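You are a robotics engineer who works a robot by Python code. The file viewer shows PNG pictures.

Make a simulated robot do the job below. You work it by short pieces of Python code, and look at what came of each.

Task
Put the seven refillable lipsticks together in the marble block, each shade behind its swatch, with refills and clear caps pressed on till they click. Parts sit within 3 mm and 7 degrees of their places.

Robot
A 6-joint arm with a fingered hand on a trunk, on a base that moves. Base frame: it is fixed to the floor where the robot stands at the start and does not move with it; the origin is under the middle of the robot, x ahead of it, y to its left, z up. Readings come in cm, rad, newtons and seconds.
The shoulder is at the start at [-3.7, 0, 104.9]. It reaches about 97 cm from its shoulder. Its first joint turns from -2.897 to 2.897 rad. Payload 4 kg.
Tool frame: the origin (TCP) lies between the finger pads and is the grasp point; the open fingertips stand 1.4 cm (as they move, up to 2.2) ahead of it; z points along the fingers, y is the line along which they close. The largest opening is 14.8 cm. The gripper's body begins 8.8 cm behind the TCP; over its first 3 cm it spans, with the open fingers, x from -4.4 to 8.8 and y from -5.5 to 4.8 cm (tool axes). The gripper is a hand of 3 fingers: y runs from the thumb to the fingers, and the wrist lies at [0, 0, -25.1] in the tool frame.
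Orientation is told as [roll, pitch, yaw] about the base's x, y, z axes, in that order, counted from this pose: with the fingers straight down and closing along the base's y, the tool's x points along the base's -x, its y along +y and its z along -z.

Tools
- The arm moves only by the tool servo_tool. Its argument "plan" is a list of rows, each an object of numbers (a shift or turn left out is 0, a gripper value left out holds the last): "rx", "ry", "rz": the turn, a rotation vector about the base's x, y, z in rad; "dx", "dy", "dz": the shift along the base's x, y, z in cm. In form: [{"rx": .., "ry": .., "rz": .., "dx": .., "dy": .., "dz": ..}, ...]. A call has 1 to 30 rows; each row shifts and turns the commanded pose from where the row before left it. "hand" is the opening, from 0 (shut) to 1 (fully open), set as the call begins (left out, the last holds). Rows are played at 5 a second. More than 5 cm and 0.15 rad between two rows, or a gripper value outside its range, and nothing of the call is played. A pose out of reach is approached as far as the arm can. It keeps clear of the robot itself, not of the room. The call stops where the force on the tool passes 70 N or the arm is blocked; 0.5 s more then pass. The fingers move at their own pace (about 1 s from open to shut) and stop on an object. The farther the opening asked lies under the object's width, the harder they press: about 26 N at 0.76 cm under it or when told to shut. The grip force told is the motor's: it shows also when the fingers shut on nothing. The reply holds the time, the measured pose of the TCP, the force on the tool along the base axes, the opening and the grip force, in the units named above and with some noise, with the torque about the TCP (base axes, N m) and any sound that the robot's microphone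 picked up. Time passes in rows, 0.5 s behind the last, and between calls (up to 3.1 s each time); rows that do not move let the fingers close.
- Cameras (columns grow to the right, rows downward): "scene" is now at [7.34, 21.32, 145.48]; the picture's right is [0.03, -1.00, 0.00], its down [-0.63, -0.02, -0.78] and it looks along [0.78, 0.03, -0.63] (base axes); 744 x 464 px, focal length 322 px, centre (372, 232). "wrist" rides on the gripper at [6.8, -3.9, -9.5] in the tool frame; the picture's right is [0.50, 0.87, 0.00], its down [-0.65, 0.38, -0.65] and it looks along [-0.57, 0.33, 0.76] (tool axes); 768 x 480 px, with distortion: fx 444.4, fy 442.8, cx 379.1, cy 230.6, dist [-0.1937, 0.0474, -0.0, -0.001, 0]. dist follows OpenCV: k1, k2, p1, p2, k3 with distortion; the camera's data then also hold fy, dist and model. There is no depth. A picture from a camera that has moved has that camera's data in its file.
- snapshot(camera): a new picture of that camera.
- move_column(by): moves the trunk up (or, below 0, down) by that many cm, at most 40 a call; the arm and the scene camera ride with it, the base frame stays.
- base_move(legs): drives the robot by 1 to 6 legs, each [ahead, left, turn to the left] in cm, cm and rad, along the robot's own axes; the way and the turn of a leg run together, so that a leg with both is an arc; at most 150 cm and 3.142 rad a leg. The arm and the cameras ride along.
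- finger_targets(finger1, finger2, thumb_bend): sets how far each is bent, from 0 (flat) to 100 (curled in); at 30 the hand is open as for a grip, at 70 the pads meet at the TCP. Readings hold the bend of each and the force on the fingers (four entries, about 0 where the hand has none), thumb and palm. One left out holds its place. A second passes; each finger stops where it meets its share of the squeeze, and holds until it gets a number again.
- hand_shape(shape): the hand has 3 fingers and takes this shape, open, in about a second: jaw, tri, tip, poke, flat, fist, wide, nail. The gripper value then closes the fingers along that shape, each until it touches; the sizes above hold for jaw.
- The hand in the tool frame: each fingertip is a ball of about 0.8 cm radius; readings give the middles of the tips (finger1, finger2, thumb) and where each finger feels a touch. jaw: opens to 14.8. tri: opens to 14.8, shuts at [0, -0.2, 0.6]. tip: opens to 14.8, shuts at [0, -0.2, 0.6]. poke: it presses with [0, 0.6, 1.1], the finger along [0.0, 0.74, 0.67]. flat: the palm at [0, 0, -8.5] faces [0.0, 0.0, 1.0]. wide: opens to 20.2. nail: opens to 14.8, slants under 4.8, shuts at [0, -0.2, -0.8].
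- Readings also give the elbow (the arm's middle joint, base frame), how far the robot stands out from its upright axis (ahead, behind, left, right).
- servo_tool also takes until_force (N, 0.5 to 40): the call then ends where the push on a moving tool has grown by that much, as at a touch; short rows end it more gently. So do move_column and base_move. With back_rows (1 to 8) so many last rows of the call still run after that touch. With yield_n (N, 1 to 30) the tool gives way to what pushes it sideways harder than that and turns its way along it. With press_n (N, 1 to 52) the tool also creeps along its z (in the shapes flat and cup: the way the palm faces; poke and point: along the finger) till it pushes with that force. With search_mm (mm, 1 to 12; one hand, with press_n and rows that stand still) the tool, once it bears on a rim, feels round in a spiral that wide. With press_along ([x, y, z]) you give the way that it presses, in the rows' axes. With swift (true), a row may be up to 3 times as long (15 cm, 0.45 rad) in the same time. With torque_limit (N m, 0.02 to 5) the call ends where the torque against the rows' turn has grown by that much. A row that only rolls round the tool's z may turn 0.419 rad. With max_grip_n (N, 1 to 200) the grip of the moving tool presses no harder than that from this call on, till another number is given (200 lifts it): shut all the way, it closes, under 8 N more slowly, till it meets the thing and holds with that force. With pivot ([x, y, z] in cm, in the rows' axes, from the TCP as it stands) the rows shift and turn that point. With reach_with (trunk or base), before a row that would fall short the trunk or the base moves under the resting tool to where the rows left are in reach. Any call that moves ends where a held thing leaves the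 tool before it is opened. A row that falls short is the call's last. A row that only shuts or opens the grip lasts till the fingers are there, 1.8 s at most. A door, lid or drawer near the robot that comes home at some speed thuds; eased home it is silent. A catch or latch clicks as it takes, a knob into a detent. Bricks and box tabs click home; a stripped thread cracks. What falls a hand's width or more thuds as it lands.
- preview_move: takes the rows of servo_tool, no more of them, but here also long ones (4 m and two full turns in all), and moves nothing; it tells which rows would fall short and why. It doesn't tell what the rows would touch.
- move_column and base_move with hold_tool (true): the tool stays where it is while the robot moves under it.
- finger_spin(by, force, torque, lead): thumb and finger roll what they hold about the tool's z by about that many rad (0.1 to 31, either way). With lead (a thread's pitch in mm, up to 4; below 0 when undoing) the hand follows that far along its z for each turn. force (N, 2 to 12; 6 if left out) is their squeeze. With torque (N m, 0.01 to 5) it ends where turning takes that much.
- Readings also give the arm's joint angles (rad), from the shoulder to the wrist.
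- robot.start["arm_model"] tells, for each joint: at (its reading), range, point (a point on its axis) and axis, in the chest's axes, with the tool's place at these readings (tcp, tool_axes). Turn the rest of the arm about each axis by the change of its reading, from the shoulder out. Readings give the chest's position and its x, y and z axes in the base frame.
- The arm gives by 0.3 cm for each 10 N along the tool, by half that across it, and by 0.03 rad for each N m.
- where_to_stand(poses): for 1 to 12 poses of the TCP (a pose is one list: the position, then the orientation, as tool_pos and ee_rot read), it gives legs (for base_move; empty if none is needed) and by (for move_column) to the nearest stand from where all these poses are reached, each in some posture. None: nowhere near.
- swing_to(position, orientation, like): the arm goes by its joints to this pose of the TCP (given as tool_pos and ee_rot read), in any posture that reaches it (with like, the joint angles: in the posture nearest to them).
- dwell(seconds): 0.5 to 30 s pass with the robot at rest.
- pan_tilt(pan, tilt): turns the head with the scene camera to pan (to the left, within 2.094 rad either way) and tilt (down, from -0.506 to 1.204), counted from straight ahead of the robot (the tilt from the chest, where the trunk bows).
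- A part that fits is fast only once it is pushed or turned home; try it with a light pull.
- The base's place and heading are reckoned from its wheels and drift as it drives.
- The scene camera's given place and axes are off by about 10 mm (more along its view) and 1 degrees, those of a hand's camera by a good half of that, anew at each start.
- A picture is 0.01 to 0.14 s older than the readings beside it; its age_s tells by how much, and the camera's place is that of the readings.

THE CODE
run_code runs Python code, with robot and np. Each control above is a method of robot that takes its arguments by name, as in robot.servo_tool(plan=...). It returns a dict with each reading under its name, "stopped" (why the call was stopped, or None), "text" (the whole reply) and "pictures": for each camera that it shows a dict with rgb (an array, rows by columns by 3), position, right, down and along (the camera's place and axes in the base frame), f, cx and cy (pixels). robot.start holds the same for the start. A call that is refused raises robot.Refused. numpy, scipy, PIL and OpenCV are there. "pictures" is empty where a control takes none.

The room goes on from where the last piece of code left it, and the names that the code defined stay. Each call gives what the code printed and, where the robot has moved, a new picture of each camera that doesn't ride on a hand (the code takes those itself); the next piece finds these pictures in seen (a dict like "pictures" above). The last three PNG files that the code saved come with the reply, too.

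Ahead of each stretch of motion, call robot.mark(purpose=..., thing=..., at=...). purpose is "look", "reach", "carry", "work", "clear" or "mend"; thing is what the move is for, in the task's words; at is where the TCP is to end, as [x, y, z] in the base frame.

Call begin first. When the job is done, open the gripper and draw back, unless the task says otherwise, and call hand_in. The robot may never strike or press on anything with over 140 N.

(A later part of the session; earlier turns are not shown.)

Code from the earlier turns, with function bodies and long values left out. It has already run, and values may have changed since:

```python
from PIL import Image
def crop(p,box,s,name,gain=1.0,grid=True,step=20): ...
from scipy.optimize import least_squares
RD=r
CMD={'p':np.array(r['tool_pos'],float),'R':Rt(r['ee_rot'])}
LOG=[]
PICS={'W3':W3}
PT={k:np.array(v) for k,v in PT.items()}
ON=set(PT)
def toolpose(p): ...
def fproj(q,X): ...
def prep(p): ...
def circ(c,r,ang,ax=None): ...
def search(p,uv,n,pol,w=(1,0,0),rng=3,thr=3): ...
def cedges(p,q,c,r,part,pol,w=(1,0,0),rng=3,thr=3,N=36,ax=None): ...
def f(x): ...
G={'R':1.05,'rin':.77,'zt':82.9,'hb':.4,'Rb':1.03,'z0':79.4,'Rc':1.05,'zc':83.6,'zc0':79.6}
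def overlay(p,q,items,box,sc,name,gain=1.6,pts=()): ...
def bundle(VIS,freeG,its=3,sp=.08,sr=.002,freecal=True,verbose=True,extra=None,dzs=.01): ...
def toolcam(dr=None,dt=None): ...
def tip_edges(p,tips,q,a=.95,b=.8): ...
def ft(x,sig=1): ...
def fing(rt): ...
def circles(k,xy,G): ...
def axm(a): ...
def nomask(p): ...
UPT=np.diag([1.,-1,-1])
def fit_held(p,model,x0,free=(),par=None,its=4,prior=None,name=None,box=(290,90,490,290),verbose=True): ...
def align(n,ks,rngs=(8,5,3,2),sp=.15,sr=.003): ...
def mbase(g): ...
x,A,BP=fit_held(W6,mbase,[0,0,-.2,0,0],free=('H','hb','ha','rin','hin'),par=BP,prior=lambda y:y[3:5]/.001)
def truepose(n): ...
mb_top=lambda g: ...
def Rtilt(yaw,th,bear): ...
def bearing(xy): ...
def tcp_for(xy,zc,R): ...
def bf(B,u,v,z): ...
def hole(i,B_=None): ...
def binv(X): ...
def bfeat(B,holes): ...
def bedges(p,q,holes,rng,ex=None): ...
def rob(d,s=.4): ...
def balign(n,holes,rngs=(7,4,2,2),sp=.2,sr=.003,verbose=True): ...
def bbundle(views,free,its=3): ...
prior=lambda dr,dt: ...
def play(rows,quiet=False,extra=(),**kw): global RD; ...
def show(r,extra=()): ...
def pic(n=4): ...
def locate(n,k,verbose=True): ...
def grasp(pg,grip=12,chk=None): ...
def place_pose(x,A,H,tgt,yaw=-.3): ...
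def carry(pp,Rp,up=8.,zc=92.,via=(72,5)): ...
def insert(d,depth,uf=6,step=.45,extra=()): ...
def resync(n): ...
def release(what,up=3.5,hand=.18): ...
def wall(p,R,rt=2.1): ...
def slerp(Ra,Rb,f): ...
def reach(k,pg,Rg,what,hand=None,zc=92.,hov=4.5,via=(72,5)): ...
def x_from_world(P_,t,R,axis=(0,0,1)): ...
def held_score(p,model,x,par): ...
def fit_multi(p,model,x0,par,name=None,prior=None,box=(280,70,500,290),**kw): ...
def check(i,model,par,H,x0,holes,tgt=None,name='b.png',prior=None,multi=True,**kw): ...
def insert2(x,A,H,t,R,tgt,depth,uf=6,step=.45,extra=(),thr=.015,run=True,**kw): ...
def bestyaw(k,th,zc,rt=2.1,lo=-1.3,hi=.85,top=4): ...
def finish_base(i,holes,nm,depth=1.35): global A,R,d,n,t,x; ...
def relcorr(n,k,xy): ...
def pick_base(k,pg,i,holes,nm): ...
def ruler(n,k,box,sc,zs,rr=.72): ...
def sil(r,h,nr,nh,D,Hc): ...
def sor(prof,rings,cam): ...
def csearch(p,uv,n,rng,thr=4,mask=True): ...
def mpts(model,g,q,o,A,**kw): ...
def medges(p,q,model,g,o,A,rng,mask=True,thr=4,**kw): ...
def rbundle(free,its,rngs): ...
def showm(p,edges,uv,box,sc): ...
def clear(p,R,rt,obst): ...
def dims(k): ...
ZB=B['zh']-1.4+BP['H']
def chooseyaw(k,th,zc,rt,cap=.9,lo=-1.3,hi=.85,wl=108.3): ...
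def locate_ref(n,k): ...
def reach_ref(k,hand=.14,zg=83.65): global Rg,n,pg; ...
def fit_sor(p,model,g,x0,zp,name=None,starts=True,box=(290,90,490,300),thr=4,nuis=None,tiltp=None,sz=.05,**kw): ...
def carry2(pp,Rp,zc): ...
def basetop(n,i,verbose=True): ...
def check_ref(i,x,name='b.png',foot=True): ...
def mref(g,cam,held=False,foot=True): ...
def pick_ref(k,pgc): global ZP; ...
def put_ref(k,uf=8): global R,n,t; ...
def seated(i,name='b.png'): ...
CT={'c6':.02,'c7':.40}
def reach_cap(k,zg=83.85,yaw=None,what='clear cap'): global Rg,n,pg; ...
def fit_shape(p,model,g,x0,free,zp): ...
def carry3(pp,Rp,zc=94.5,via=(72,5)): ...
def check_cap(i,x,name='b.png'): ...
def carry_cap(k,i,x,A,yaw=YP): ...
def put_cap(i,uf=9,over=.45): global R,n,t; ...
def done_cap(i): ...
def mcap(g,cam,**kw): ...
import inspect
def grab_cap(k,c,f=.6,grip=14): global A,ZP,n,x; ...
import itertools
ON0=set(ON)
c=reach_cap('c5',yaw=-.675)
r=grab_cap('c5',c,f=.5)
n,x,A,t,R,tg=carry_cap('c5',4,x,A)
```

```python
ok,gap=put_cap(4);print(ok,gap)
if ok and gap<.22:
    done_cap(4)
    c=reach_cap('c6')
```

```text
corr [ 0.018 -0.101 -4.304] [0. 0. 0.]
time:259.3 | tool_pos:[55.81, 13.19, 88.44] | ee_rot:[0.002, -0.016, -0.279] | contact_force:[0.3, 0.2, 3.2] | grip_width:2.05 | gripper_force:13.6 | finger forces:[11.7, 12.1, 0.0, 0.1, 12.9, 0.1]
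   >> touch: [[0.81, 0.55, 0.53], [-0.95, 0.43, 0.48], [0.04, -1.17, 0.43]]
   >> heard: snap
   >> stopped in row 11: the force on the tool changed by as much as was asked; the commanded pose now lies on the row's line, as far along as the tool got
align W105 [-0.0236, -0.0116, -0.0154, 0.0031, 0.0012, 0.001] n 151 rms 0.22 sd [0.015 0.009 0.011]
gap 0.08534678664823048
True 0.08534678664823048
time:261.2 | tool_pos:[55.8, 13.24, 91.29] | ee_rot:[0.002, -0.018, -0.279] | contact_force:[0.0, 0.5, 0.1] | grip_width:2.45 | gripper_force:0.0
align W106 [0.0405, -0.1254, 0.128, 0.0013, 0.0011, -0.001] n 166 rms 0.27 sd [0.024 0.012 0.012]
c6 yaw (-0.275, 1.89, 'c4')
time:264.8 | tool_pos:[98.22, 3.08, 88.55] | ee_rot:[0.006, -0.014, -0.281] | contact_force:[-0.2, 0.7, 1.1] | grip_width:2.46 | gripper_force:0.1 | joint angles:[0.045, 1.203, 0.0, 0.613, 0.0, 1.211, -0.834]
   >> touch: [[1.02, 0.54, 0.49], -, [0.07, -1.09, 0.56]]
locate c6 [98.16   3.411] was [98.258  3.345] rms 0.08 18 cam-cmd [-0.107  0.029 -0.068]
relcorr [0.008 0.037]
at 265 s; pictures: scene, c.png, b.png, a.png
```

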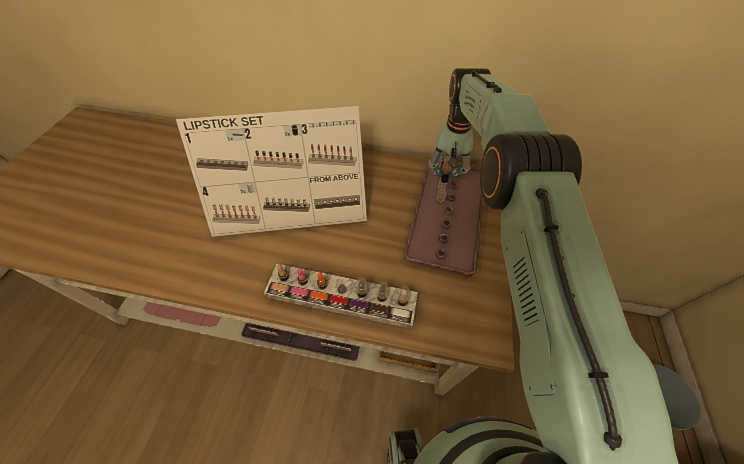

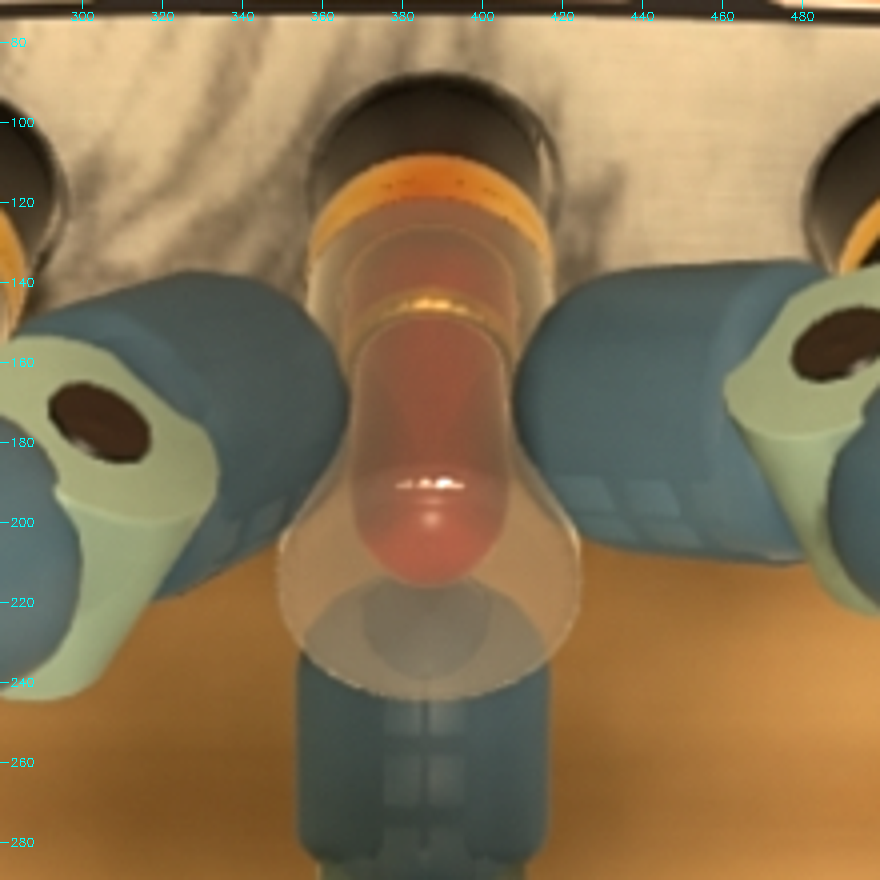

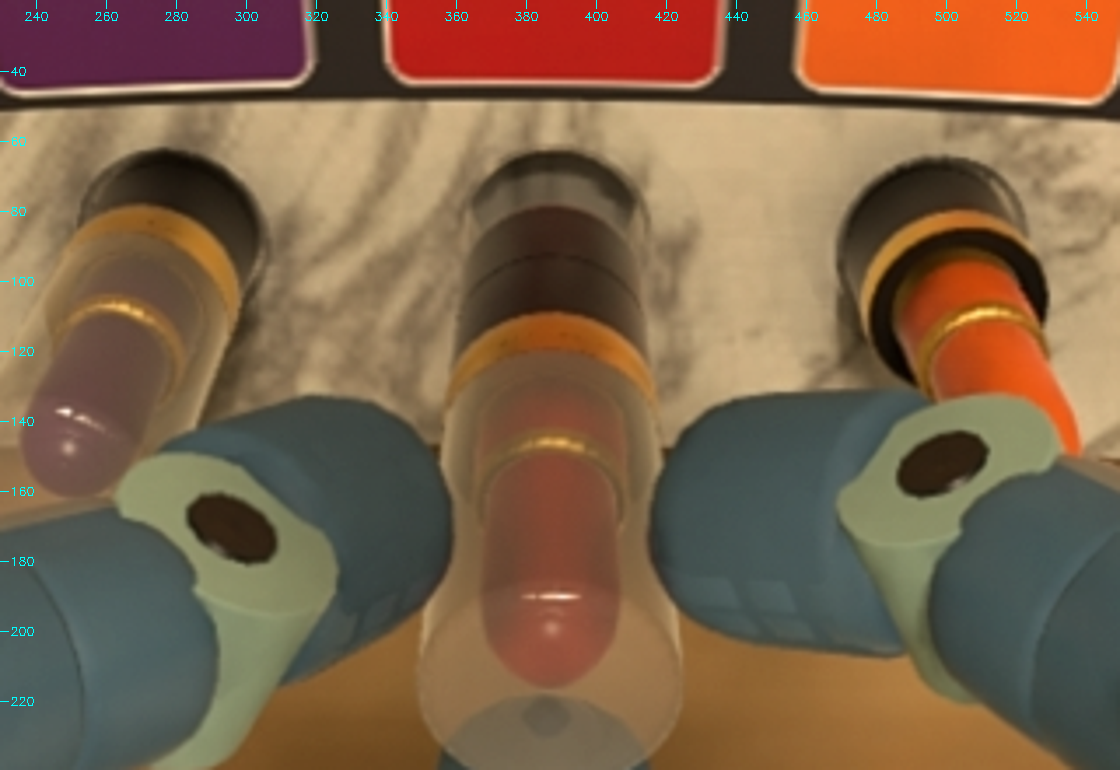

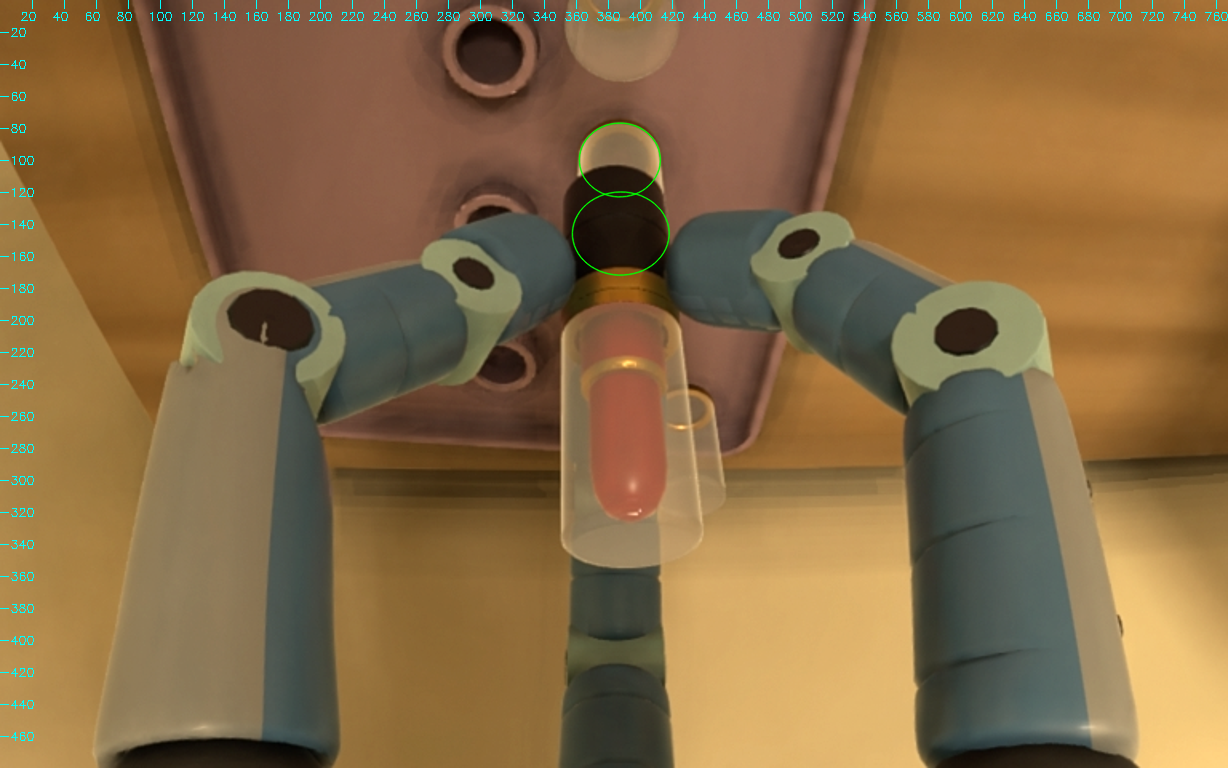

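```python
n=pic(6);crop(PICS[n],(290,50,490,370),3.2,'a.png',1.5)
s=robot.snapshot(camera='scene')['pictures']['scene'];crop(s,(400,130,500,230),9,'b.png',1.5)
print(G, ZB, CMD)
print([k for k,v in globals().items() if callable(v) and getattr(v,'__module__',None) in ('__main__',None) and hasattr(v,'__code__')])
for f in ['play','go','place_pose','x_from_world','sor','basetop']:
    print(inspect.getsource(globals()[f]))
```

```text
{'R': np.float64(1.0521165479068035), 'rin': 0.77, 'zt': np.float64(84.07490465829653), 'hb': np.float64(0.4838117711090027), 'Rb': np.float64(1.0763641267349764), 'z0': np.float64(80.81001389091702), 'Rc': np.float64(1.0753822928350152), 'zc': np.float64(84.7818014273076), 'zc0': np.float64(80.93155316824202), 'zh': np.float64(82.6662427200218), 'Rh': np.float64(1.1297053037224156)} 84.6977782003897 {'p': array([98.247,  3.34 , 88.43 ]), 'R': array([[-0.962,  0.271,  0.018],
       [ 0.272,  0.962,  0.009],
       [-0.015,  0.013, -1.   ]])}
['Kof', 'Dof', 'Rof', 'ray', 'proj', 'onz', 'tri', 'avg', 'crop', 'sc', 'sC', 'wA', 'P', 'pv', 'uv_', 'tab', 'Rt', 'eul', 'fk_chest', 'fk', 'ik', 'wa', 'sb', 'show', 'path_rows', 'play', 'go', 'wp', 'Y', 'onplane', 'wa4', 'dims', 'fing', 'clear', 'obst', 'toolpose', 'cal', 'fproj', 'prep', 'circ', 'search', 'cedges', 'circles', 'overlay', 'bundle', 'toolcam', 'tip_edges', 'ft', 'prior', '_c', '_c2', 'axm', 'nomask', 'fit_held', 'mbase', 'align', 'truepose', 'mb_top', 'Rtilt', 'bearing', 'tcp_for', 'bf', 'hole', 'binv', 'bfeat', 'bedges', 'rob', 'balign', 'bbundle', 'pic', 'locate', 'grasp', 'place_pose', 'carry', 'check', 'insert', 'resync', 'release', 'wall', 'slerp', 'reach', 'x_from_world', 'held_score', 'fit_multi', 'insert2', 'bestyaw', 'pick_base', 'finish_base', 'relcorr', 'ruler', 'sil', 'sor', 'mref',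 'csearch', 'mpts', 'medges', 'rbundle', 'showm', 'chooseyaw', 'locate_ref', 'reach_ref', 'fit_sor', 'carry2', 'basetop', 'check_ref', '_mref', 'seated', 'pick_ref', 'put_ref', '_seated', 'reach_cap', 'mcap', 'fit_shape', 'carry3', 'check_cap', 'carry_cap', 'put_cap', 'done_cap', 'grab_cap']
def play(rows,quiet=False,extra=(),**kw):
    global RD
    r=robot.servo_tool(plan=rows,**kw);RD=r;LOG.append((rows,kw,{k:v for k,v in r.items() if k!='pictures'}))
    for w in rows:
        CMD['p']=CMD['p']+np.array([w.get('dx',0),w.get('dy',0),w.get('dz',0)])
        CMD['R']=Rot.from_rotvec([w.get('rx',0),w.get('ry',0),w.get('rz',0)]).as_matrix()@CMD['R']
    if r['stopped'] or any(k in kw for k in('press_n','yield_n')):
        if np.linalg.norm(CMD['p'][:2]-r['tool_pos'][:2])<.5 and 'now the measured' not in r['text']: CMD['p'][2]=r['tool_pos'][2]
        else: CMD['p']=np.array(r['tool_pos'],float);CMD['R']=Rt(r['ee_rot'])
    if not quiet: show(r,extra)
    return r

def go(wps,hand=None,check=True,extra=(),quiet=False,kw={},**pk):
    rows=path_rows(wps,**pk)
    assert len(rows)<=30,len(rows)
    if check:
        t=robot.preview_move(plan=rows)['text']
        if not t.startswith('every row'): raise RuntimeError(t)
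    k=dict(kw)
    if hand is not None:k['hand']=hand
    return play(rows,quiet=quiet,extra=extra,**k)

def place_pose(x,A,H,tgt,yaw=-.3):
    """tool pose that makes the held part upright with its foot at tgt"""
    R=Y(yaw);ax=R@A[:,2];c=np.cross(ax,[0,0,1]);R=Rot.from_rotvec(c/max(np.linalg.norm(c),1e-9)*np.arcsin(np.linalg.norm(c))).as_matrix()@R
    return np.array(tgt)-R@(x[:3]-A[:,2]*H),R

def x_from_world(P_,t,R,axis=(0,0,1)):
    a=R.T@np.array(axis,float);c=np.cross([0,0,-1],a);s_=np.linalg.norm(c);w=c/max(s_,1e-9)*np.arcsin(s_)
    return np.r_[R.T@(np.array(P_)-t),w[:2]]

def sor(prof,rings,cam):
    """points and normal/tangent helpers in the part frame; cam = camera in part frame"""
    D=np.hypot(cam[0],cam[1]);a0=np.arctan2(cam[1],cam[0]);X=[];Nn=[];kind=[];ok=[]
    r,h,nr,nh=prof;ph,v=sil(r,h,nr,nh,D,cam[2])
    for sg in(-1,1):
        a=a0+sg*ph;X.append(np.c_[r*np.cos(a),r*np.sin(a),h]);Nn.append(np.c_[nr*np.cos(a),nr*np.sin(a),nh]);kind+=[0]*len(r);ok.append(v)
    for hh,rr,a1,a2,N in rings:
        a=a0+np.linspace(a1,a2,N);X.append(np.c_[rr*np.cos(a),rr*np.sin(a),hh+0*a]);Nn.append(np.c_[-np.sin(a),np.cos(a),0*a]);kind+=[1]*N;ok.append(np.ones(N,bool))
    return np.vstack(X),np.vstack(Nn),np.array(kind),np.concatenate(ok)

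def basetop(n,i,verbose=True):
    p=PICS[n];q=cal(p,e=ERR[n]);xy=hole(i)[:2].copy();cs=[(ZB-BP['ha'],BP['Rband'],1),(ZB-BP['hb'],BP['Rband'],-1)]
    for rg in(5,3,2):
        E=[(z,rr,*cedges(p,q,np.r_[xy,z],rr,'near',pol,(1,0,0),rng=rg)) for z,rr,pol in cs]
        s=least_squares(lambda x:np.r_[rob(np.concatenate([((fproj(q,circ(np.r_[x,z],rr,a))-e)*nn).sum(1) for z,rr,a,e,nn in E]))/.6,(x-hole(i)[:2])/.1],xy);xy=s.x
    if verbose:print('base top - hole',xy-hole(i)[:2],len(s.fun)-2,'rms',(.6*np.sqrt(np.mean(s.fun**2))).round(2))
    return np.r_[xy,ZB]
at 265 s; pictures: a.png, b.png
```

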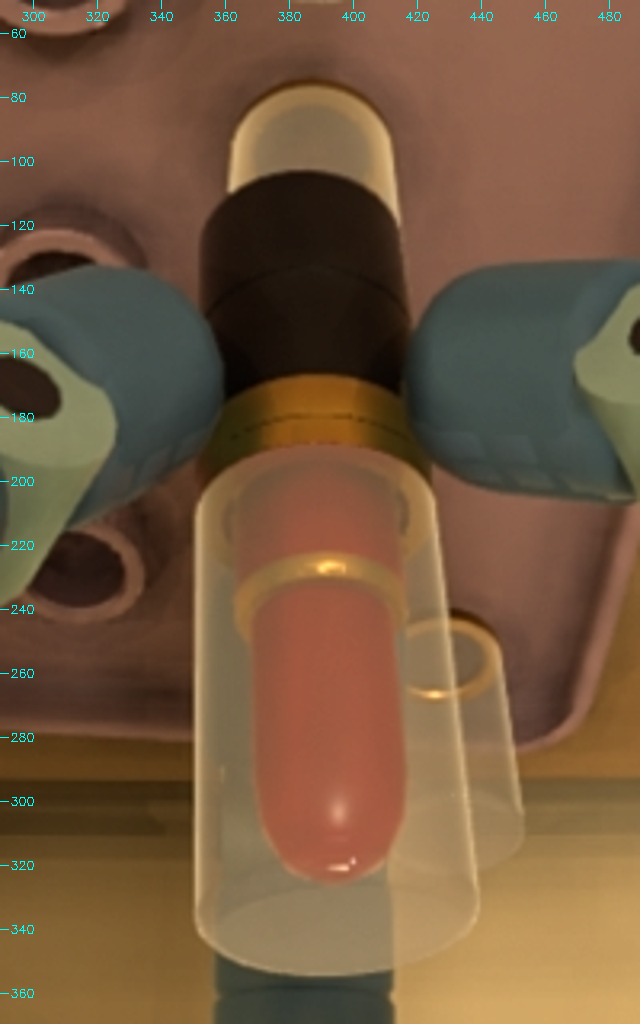

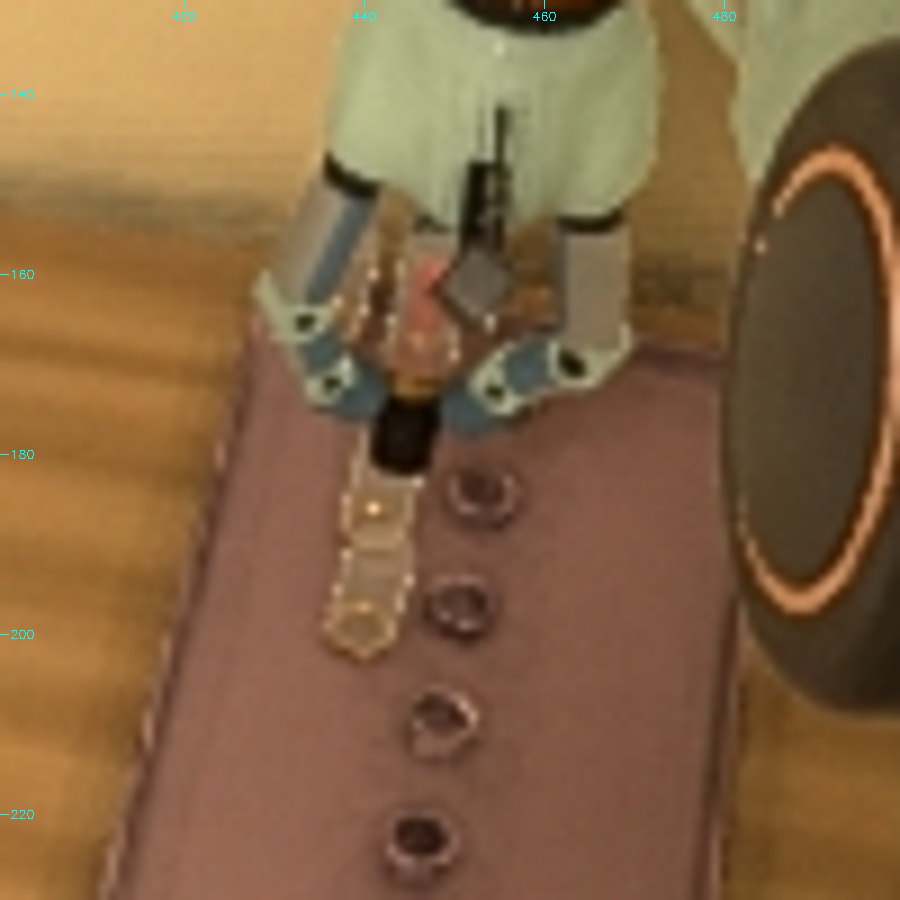

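```python
print(BP, hole(4), RD.get('finger tips'), RD.keys())
print(RD['text'])
```

```text
{'R': 1.0668, 'H': np.float64(3.3540890010219293), 'hb': np.float64(0.4898061384420257), 'ha': np.float64(0.018700373006191557), 'Rband': 1.08712, 'rin': np.float64(0.787479216870035), 'hin': np.float64(0.10465716986694934)} [55.643 13.279 82.744] None dict_keys(['stopped', 'text', 'time', 'tool_pos', 'ee_rot', 'contact_force', 'wrist_torque', 'grip_width', 'gripper_force', 'shape', 'bend', 'finger forces', 'fingertips', 'touch', 'joint angles', 'elbow', "joints allow a turn about the tool's z of", 'trunk travel left (down, up)', 'robot x, y, heading', 'stands out', 'chest position', 'chest axes', 'head pan, tilt', 'stops so far', 'pictures'])
time: 264.8
tool_pos: [98.22, 3.08, 88.55]
ee_rot: [0.006, -0.014, -0.281]
contact_force: [-0.2, 0.7, 1.1]
wrist_torque: [0.0, 0.01, -0.03]
grip_width: 2.46
gripper_force: 0.1
shape: jaw
bend: [65.0, 65.0, 63.0]
finger forces: [0.4, 0.0, 0.0, 0.1, 0.5, 0.0]
fingertips: [[1.55, 0.76, 0.53], [-1.62, 0.82, 0.49], [-0.01, -1.91, 0.5]]
touch: [[1.02, 0.54, 0.49], -, [0.07, -1.09, 0.56]]
joint angles: [0.045, 1.203, 0.0, 0.613, 0.0, 1.211, -0.834]
elbow: [67.35, -11.8, 121.72]
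joints allow a turn about the tool's z of: [3.84, -2.094]
trunk travel left (down, up): [-30.0, 1.7]
robot x, y, heading: [35.59, -27.64, 0.501]
stands out: [75.8, 26.0, 33.8, 26.0]
chest position: [31.48, -29.58, 115.62]
chest axes: [[0.8728, 0.4781, -0.0984], [-0.4804, 0.8771, 0.0], [0.0863, 0.0473, 0.9952]]
head pan, tilt: [-0.049, 0.977]
stops so far: 1
at 265 s; pictures: none, as the robot has not moved
```

```python
robot.mark(purpose='mend',thing='red lipstick that came along in the fingers',at=list(map(float,CMD['p'])))
LP=dict(R=1.0668,H=3.354,hb=.49,Rband=1.087,hr=.27,Rc=1.085,Hc=3.98,Rt=1.077)
def mlip(g,cam,**kw):
    H=g['H'];hs=np.linspace(H+.9,H+g['Hc']-.2,12);o=np.ones(12)
    rings=[(0,g['R'],-1.1,1.1,19),(H-g['hb'],g['Rband'],-.8,.8,13),(H+g['hr'],g['Rc'],-1.0,1.0,15),(H+g['Hc'],g['Rt'],1.7,2*np.pi-1.7,25)]
    return sor((o*g['Rt'],hs,o,0*o),rings,cam)
def fit_lip(n,x0,name='a.png'):
    return fit_sor(PICS[n],mlip,LP,x0,3.2,nuis={'Rt':.012,'R':.01,'Hc':.05,'H':.05},thr=2.5,name=name,box=(300,70,480,370),sz=.4)
n=pic(4);x,A=fit_lip(n,np.array([.3,-.25,3.7,.06,.06]),'b.png')
r=play([dict(dz=0)],hand=0.0,max_grip_n=12,extra=('finger forces','fingertips'))
n=pic(6);x,A=fit_lip(n,x)
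print('axis',CMD['R']@A[:,2],'foot',CMD['p']+CMD['R']@x[:3])
```

```text
held foot [ 0.738 -0.56   3.346  0.167  0.203  1.096  1.062  3.889  3.327] sd [0.034 0.021 0.084 0.006 0.009] score 68.4 of 96 grip h 2.912 prior 3.2
time:265.5 | tool_pos:[98.25, 3.1, 88.5] | ee_rot:[0.008, -0.016, -0.281] | contact_force:[0.0, 0.1, -0.5] | grip_width:2.28 | gripper_force:0.2 | finger forces:[0.0, 0.0, 0.0, 0.1, 0.0, 0.1] | fingertips:[[1.79, 1.01, 0.58], [-0.92, 0.61, 0.59], [0.04, -2.19, 0.54]]
   >> mean force: [0.03, -0.27, -0.1]
held foot [ 0.886 -0.753  3.162  0.186  0.186  1.081  1.065  3.981  3.378] sd [0.051 0.032 0.131 0.009 0.012] score 22.1 of 96 grip h 2.795 prior 3.2
axis [0.21  0.118 0.971] foot [97.247  2.884 85.245]
at 266 s; pictures: scene, b.png, a.png
```

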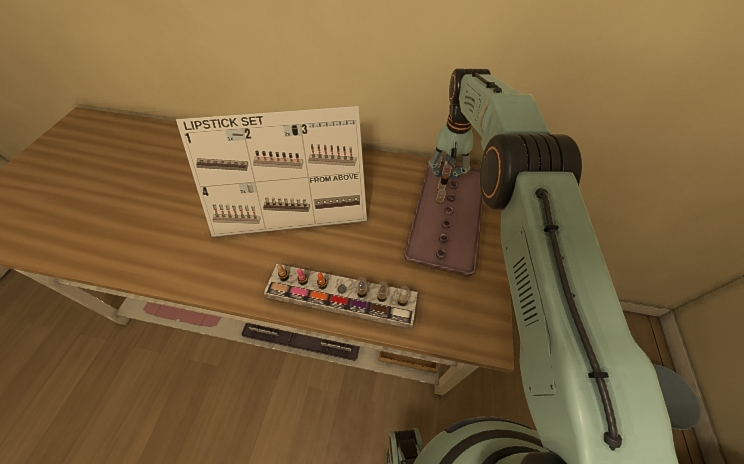

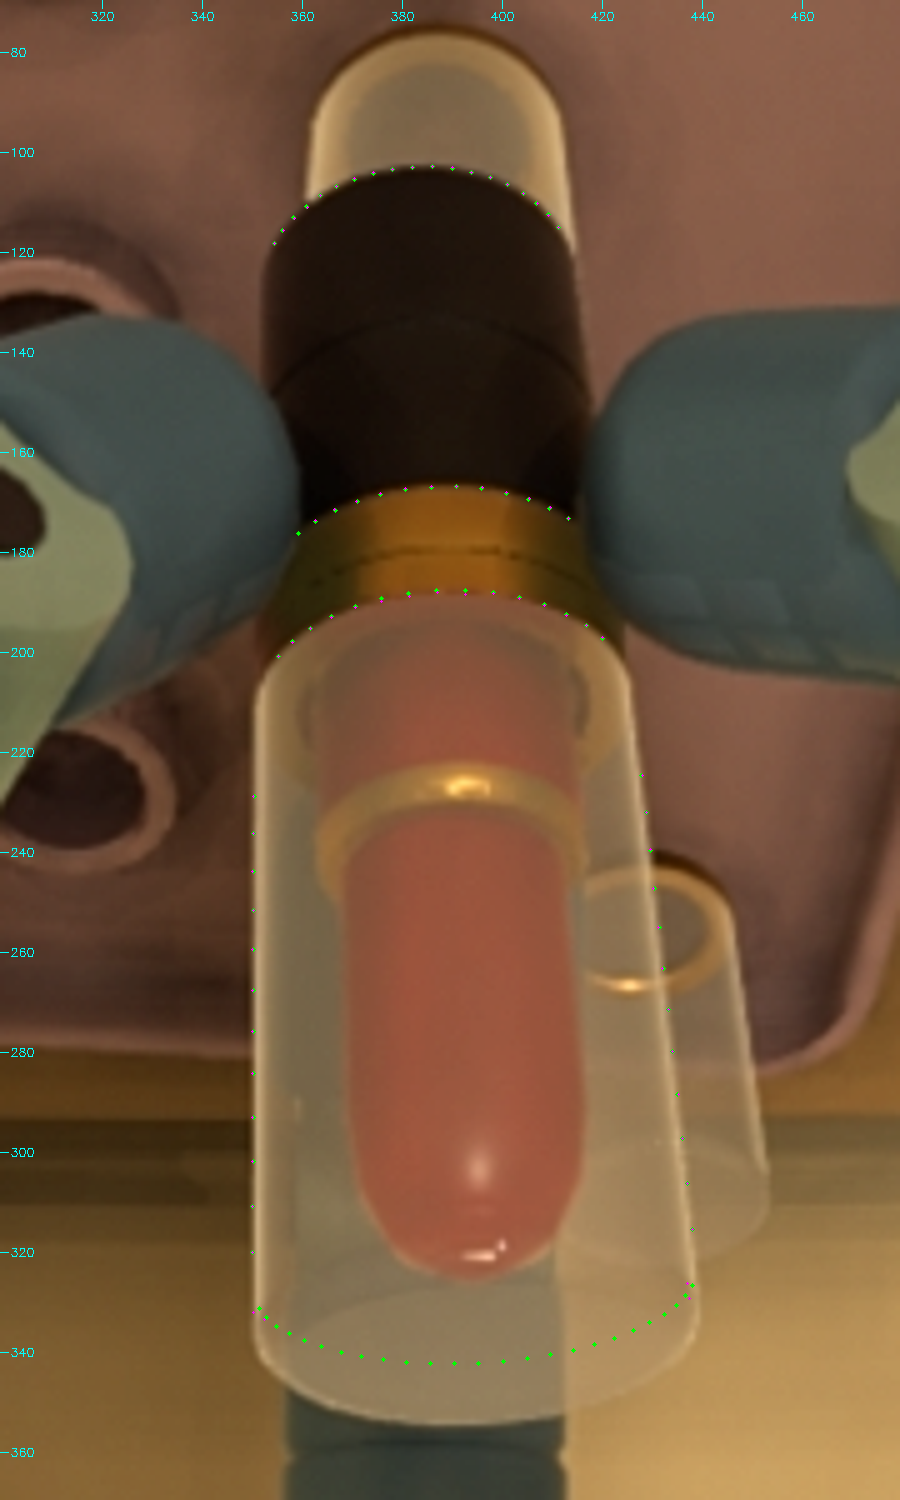

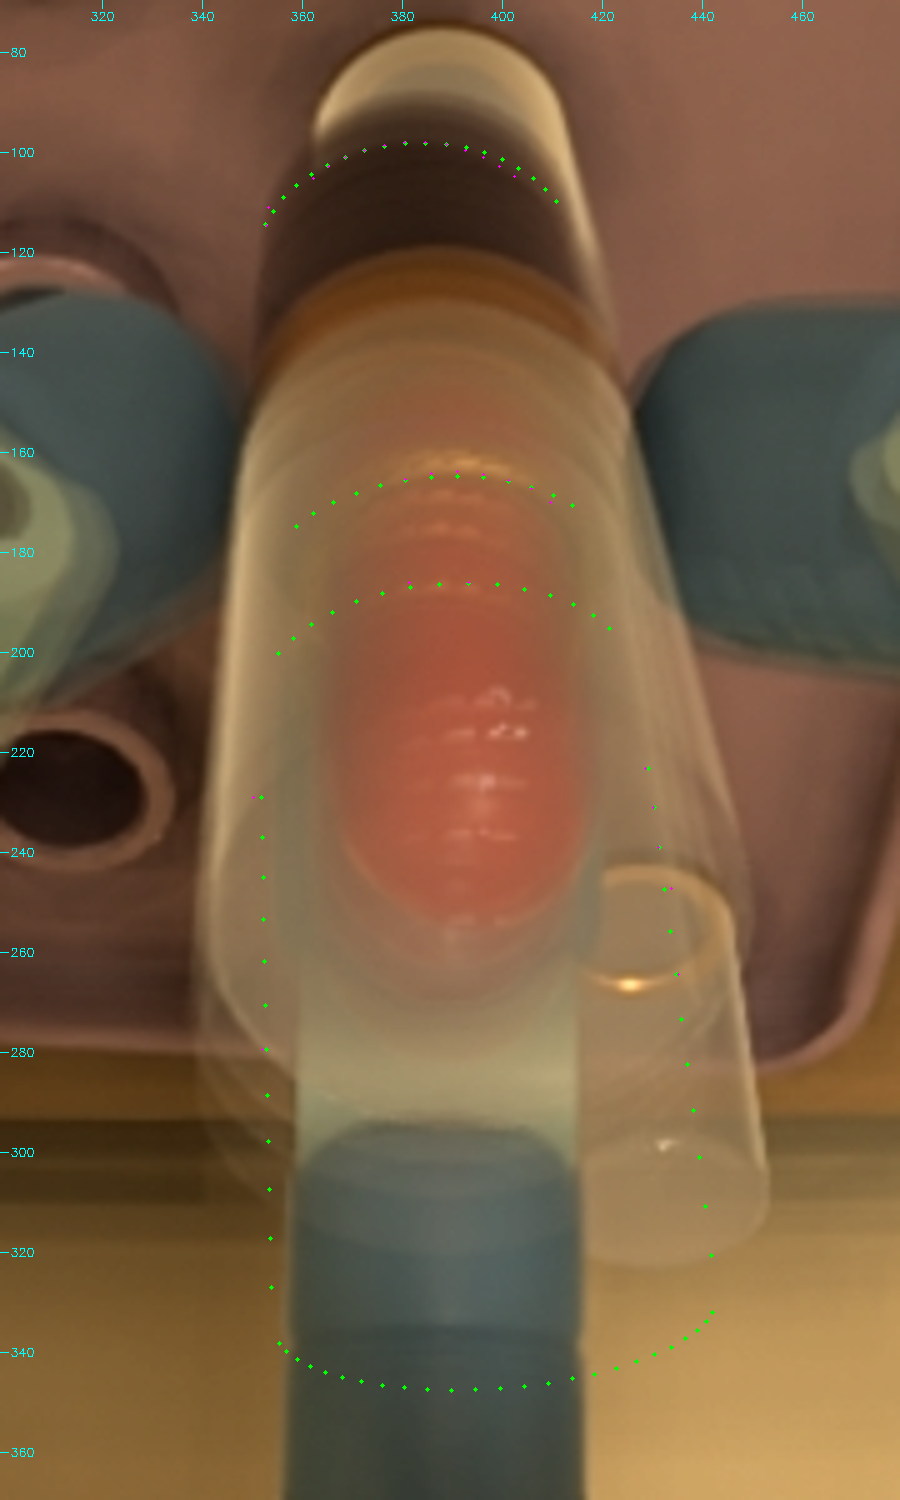

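```python
r=robot.snapshot(camera='wrist');w=r['pictures']['wrist'];print(r['text'])
crop(w,(0,0,768,480),1.6,'a.png',1.4,step=40)
s=robot.snapshot(camera='scene')['pictures']['scene'];crop(s,(390,130,510,290),6,'b.png',1.5)
print(LOG[-1][2]['text'])
```

```text
taken
time: 265.5
tool_pos: [98.25, 3.1, 88.5]
ee_rot: [0.008, -0.016, -0.281]
contact_force: [0.0, 0.1, -0.5]
mean force: [0.03, -0.27, -0.1]
wrist_torque: [-0.03, 0.0, -0.03]
grip_width: 2.28
gripper_force: 0.2
shape: jaw
bend: [63.0, 68.0, 62.0]
finger forces: [0.0, 0.0, 0.0, 0.1, 0.0, 0.1]
fingertips: [[1.79, 1.01, 0.58], [-0.92, 0.61, 0.59], [0.04, -2.19, 0.54]]
joint angles: [0.045, 1.204, 0.0, 0.611, 0.0, 1.211, -0.834]
elbow: [67.28, -11.82, 121.86]
joints allow a turn about the tool's z of: [3.84, -2.094]
trunk travel left (down, up): [-30.0, 1.7]
robot x, y, heading: [35.59, -27.64, 0.501]
stands out: [75.3, 26.0, 33.8, 26.0]
chest position: [31.48, -29.58, 115.62]
chest axes: [[0.8728, 0.4781, -0.0985], [-0.4804, 0.8771, 0.0], [0.0864, 0.0473, 0.9951]]
head pan, tilt: [-0.049, 0.977]
stops so far: 1
at 266 s; pictures: a.png, b.png
```

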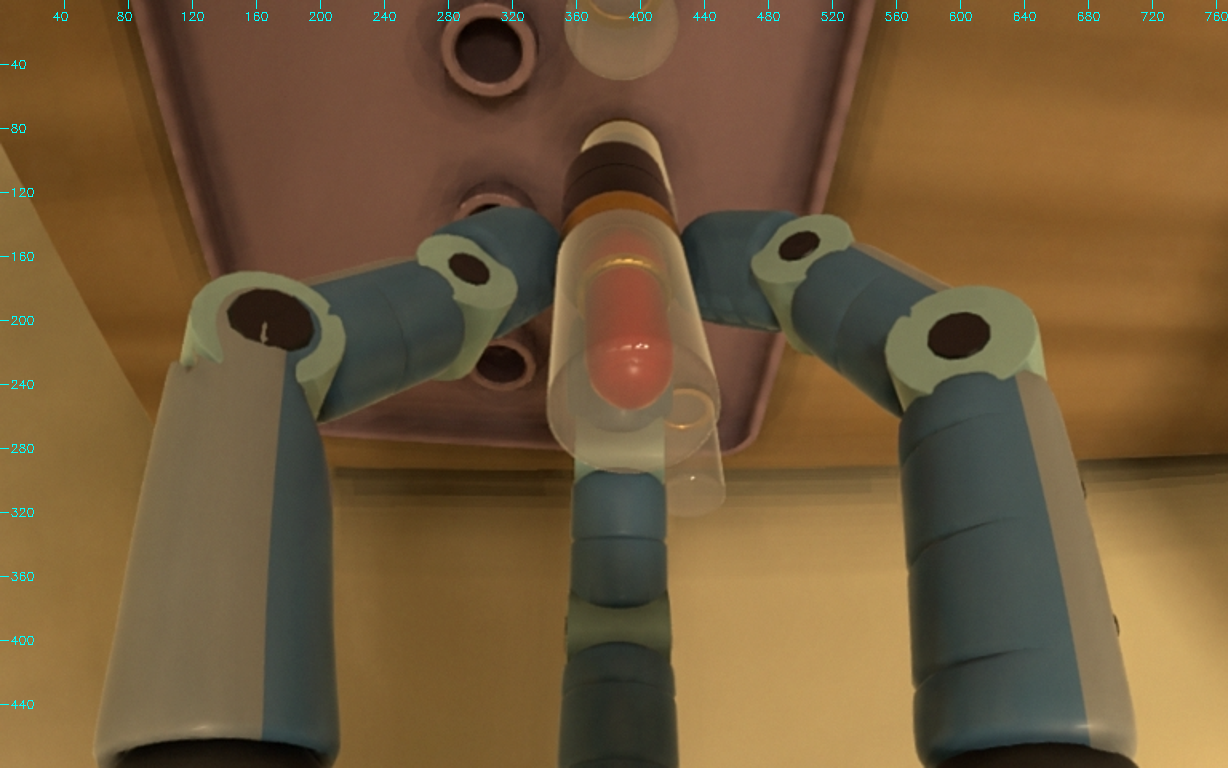

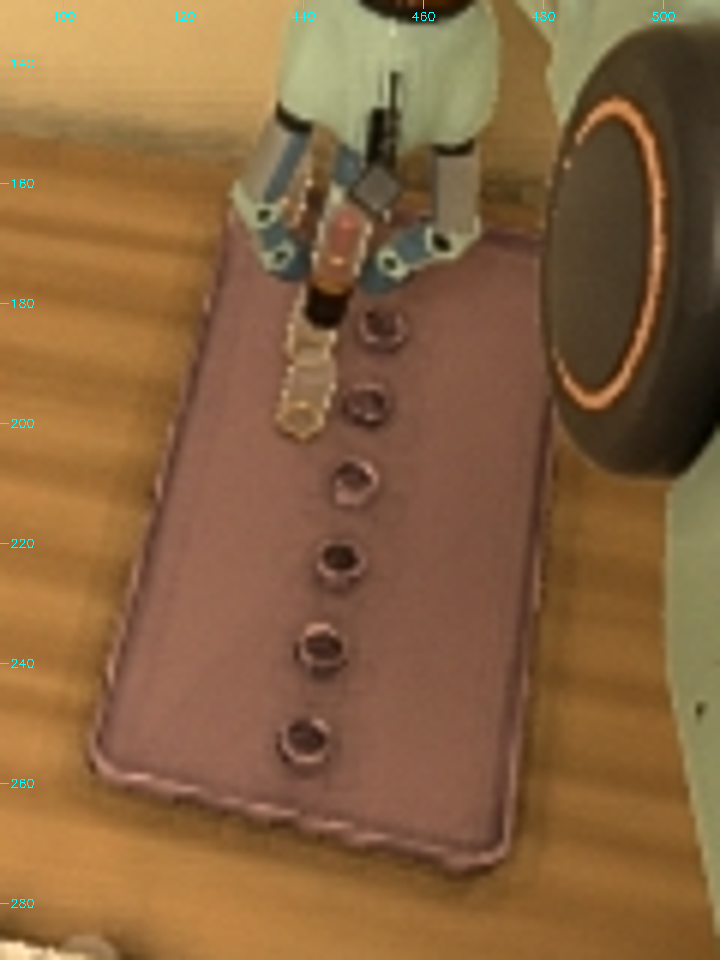

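```python
n=pic(6)
print('diff',np.abs(PICS[n]['rgb'].astype(float)-w['rgb'])[60:330,300:470].mean(),np.abs(PICS[n]['rgb'].astype(float)-w['rgb'])[60:330,100:270].mean())
q=toolcam();best=[]
for fx in(.6,.9,1.2):
  for tl in(-.1,0,.1):
    x0=np.r_[fx*.866,-fx*.5,3.6,tl*.5,tl*.866]
    X,Nn,kind,v=mpts(mlip,LP,q,x0[:3],axm(x0[3:5])@UPT);uv=fproj(q,X);print(fx,tl,[uv[j].round(0) for j in(24+9,24+19+6,24+19+13+7,24+19+13+15+12)])
crop(PICS[n],(300,60,480,330),4,'b.png',1.6)
```

```text
diff 3.1042846768336965 2.9911619462599854
0.6 -0.1 [array([386., 103.]), array([387., 135.]), array([387., 146.]), array([389., 303.])]
0.6 0 [array([386., 104.]), array([387., 146.]), array([387., 160.]), array([388., 321.])]
0.6 0.1 [array([387., 105.]), array([387., 156.]), array([387., 173.]), array([387., 334.])]
0.9 -0.1 [array([386.,  95.]), array([387., 126.]), array([387., 136.]), array([389., 295.])]
0.9 0 [array([387.,  96.]), array([387., 137.]), array([387., 150.]), array([388., 313.])]
0.9 0.1 [array([387.,  97.]), array([387., 147.]), array([387., 164.]), array([388., 327.])]
1.2 -0.1 [array([386.,  86.]), array([387., 116.]), array([387., 126.]), array([390., 286.])]
1.2 0 [array([387.,  87.]), array([387., 127.]), array([387., 141.]), array([389., 305.])]
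1.2 0.1 [array([387.,  89.]), array([387., 138.]), array([387., 154.]), array([388., 319.])]
at 266 s; pictures: b.png
```

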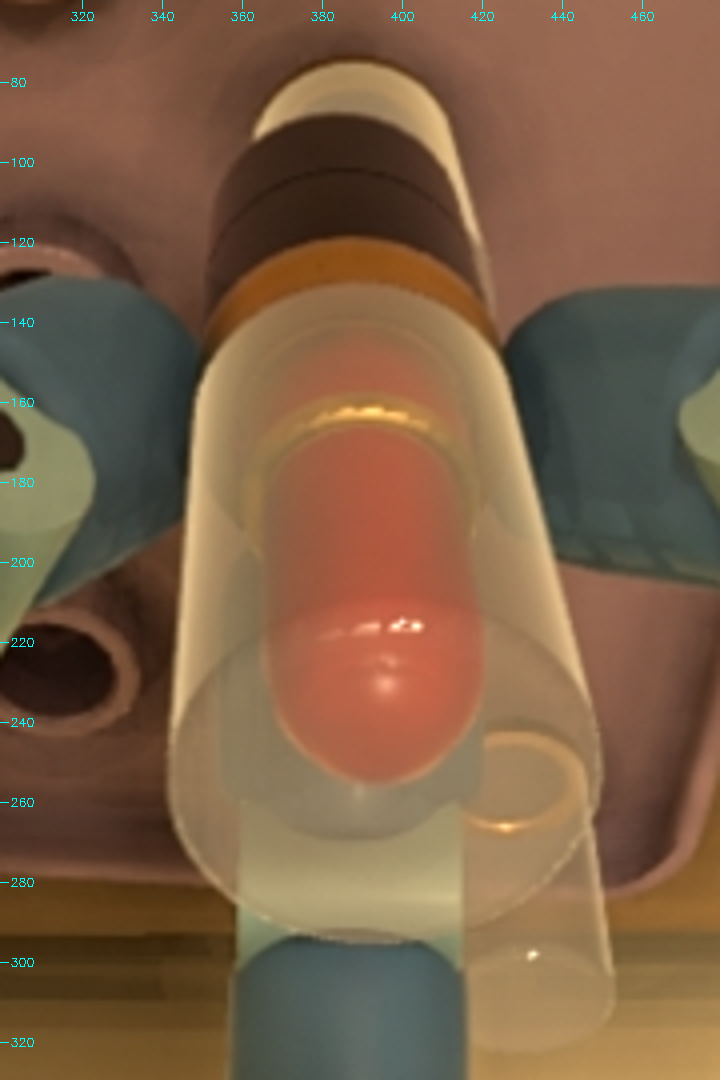

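```python
names=list(PICS.keys())[-6:];print(names)
def fit_lip(n,x0s,name='a.png',nu={'Rt':.01,'R':.01,'Hc':.03,'H':.04}):
    p=PICS[n];q=toolcam();nk=list(nu);gg=lambda y:{**LP,**dict(zip(nk,y[5:]))};best=None
    for x0 in x0s:
        x=np.r_[x0[:5],[LP[k] for k in nk]].astype(float)
        for rg in(8,6,4,2,2):
            i,e,nn,uv=medges(p,q,mlip,gg(x),x[:3],axm(x[3:5])@UPT,rg,mask=False,thr=2.0)
            f=lambda y:np.r_[rob(((fproj(q,mpts(mlip,gg(y),q,y[:3],axm(y[3:5])@UPT)[0][i])-e)*nn).sum(1))/.6,[(y[5+j]-LP[k])/nu[k] for j,k in enumerate(nk)]]
            s=least_squares(f,x,max_nfev=12);x=s.x
        sc=float(np.exp(-(s.fun[:len(i)]*.6)**2/.5).sum())
        if best is None or sc>best[0]:best=(sc,x,s,e,uv)
    sc,x,s,e,uv=best;sd=np.sqrt(np.diag(np.linalg.pinv(s.jac.T@s.jac)));A=axm(x[3:5])@UPT
    print(n,'foot',x,'sd',sd[:5],'score',round(sc,1),'of',len(uv),'at tips',x[:3]+A[:,2]*((.58-x[2])/A[2,2]),'h',(.58-x[2])/A[2,2])
    if name:Image.fromarray(showm(p,e,uv,(300,70,480,370),4)).save(name)
    return x[:5],A
S=lambda fx,z,tl:np.r_[fx*.866,-fx*.5,z,tl*.5,tl*.866]
x1,A1=fit_lip(names[-3],[S(fx,z,tl)+[0,0,0,.03,-.02] for fx in(.8,1.1) for z in(3.0,3.3) for tl in(.25,.32)],'a.png')
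x,A=fit_lip(n,[S(fx,z,tl)+[0,0,0,.03,-.02] for fx in(1.1,1.3,1.5) for z in(3.0,3.3,3.6) for tl in(-.1,0)],'b.png')
t_,R_=toolpose(PICS[n])[:2]
print('axis',CMD['R']@A[:,2],'foot',CMD['p']+CMD['R']@x[:3], 'c6',PT['c6'])
```

```text
['W106', 'W107', 'W108', 'W109', 'W110', 'W111']
W109 foot [ 0.834 -0.615  3.042  0.148  0.174  1.059  1.063  4.004  3.363] sd [0.027 0.017 0.062 0.005 0.007] score 81.1 of 96 at tips [ 0.397 -0.244  0.58 ] h 2.5276975306701797
W111 foot [ 1.054 -0.738  3.29  -0.016 -0.093  1.072  1.059  3.991  3.333] sd [0.022 0.014 0.062 0.003 0.004] score 87.9 of 96 at tips [ 1.308 -0.78   0.58 ] h 2.7224936030160545
axis [-0.112  0.002  0.994] foot [97.092  2.945 85.115] c6 [98.258  3.345]
at 266 s; pictures: a.png, b.png
```

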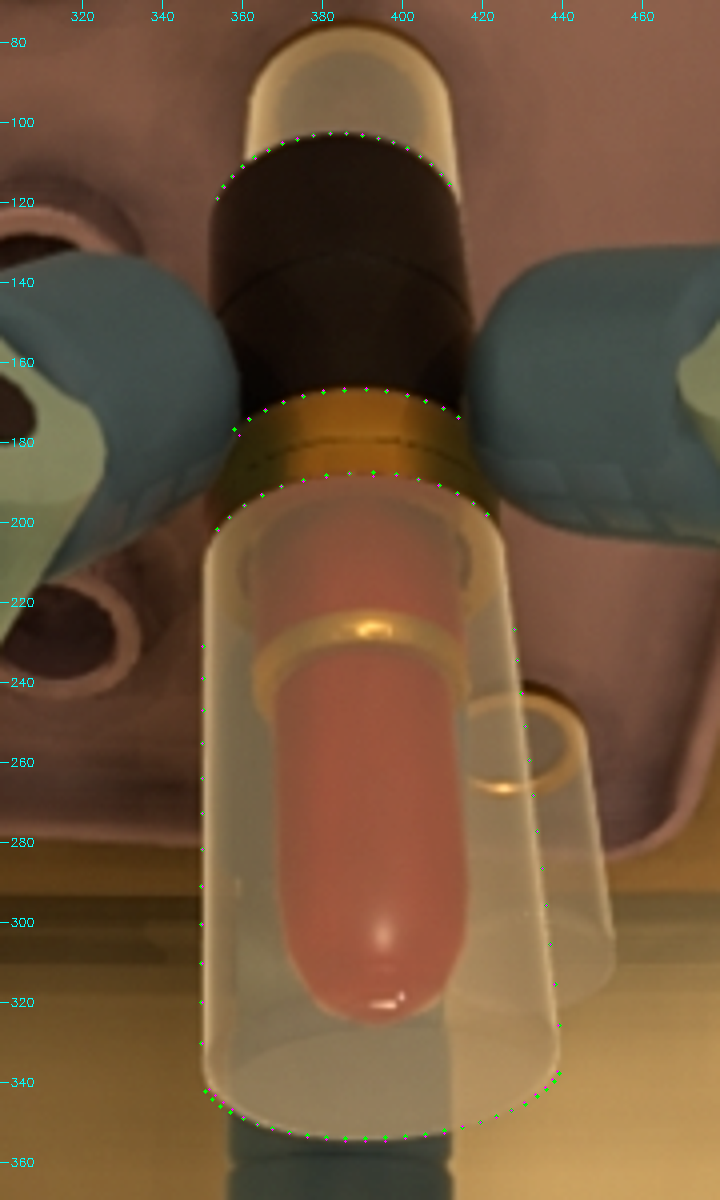

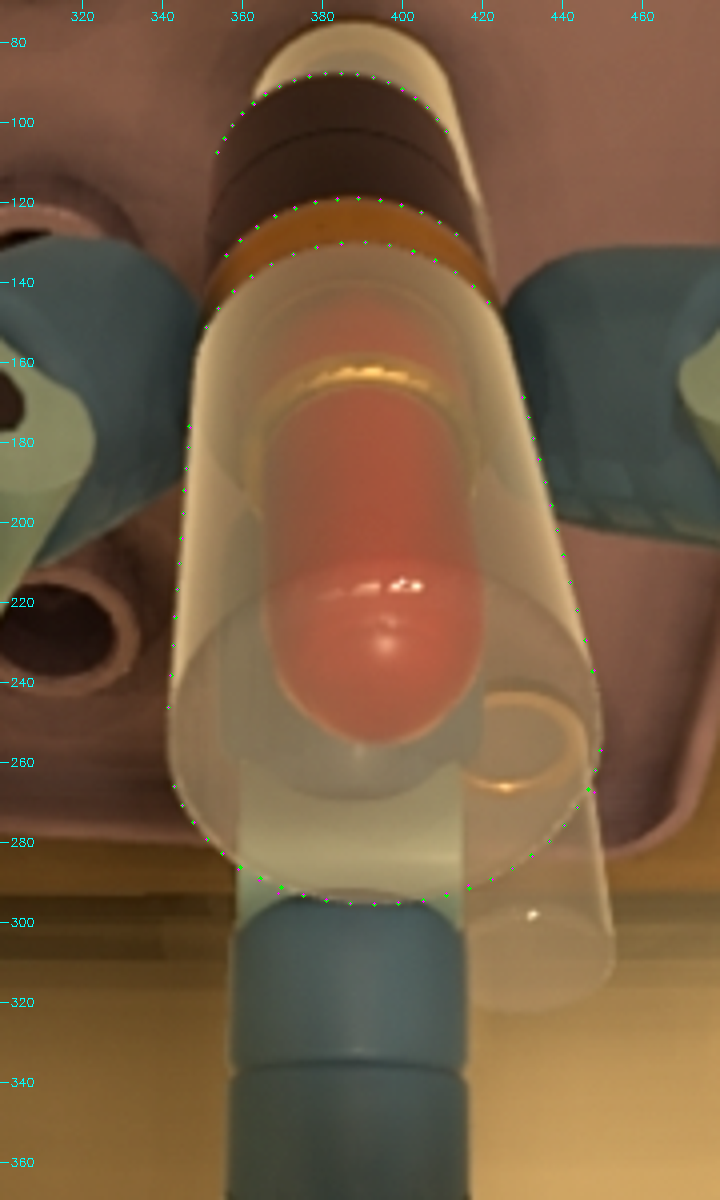

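```python
r=robot.dwell(seconds=.5);print(r['text'])
n=pic(4);x,A=fit_lip(n,[x],'b.png')
```

```text
time: 266.6
tool_pos: [98.25, 3.1, 88.51]
ee_rot: [0.008, -0.016, -0.281]
contact_force: [0.4, -0.1, -0.4]
mean force: [0.58, -0.04, 0.18]
wrist_torque: [0.0, 0.01, -0.01]
grip_width: 1.82
gripper_force: 0.1
shape: jaw
bend: [68.0, 74.0, 63.0]
finger forces: [0.1, 0.0, 0.0, 0.1, 0.0, 0.0]
fingertips: [[1.19, 0.47, 0.33], [0.11, -0.09, 0.21], [0.0, -1.62, 0.32]]
joint angles: [0.045, 1.204, 0.0, 0.611, 0.0, 1.211, -0.834]
elbow: [67.28, -11.82, 121.86]
trunk travel left (down, up): [-30.0, 1.7]
robot x, y, heading: [35.59, -27.64, 0.501]
stands out: [74.8, 26.0, 33.8, 26.0]
chest position: [31.48, -29.58, 115.62]
chest axes: [[0.8728, 0.4781, -0.0984], [-0.4804, 0.8771, 0.0], [0.0863, 0.0473, 0.9951]]
head pan, tilt: [-0.049, 0.977]
stops so far: 1
W112 foot [ 1.04  -0.749  3.737  0.011 -0.065  1.074  1.068  3.985  3.348] sd [0.025 0.018 0.071 0.004 0.005] score 28.1 of 96 at tips [ 1.246 -0.712  0.58 ] h 3.1643154632329287
at 267 s; pictures: scene, b.png
```

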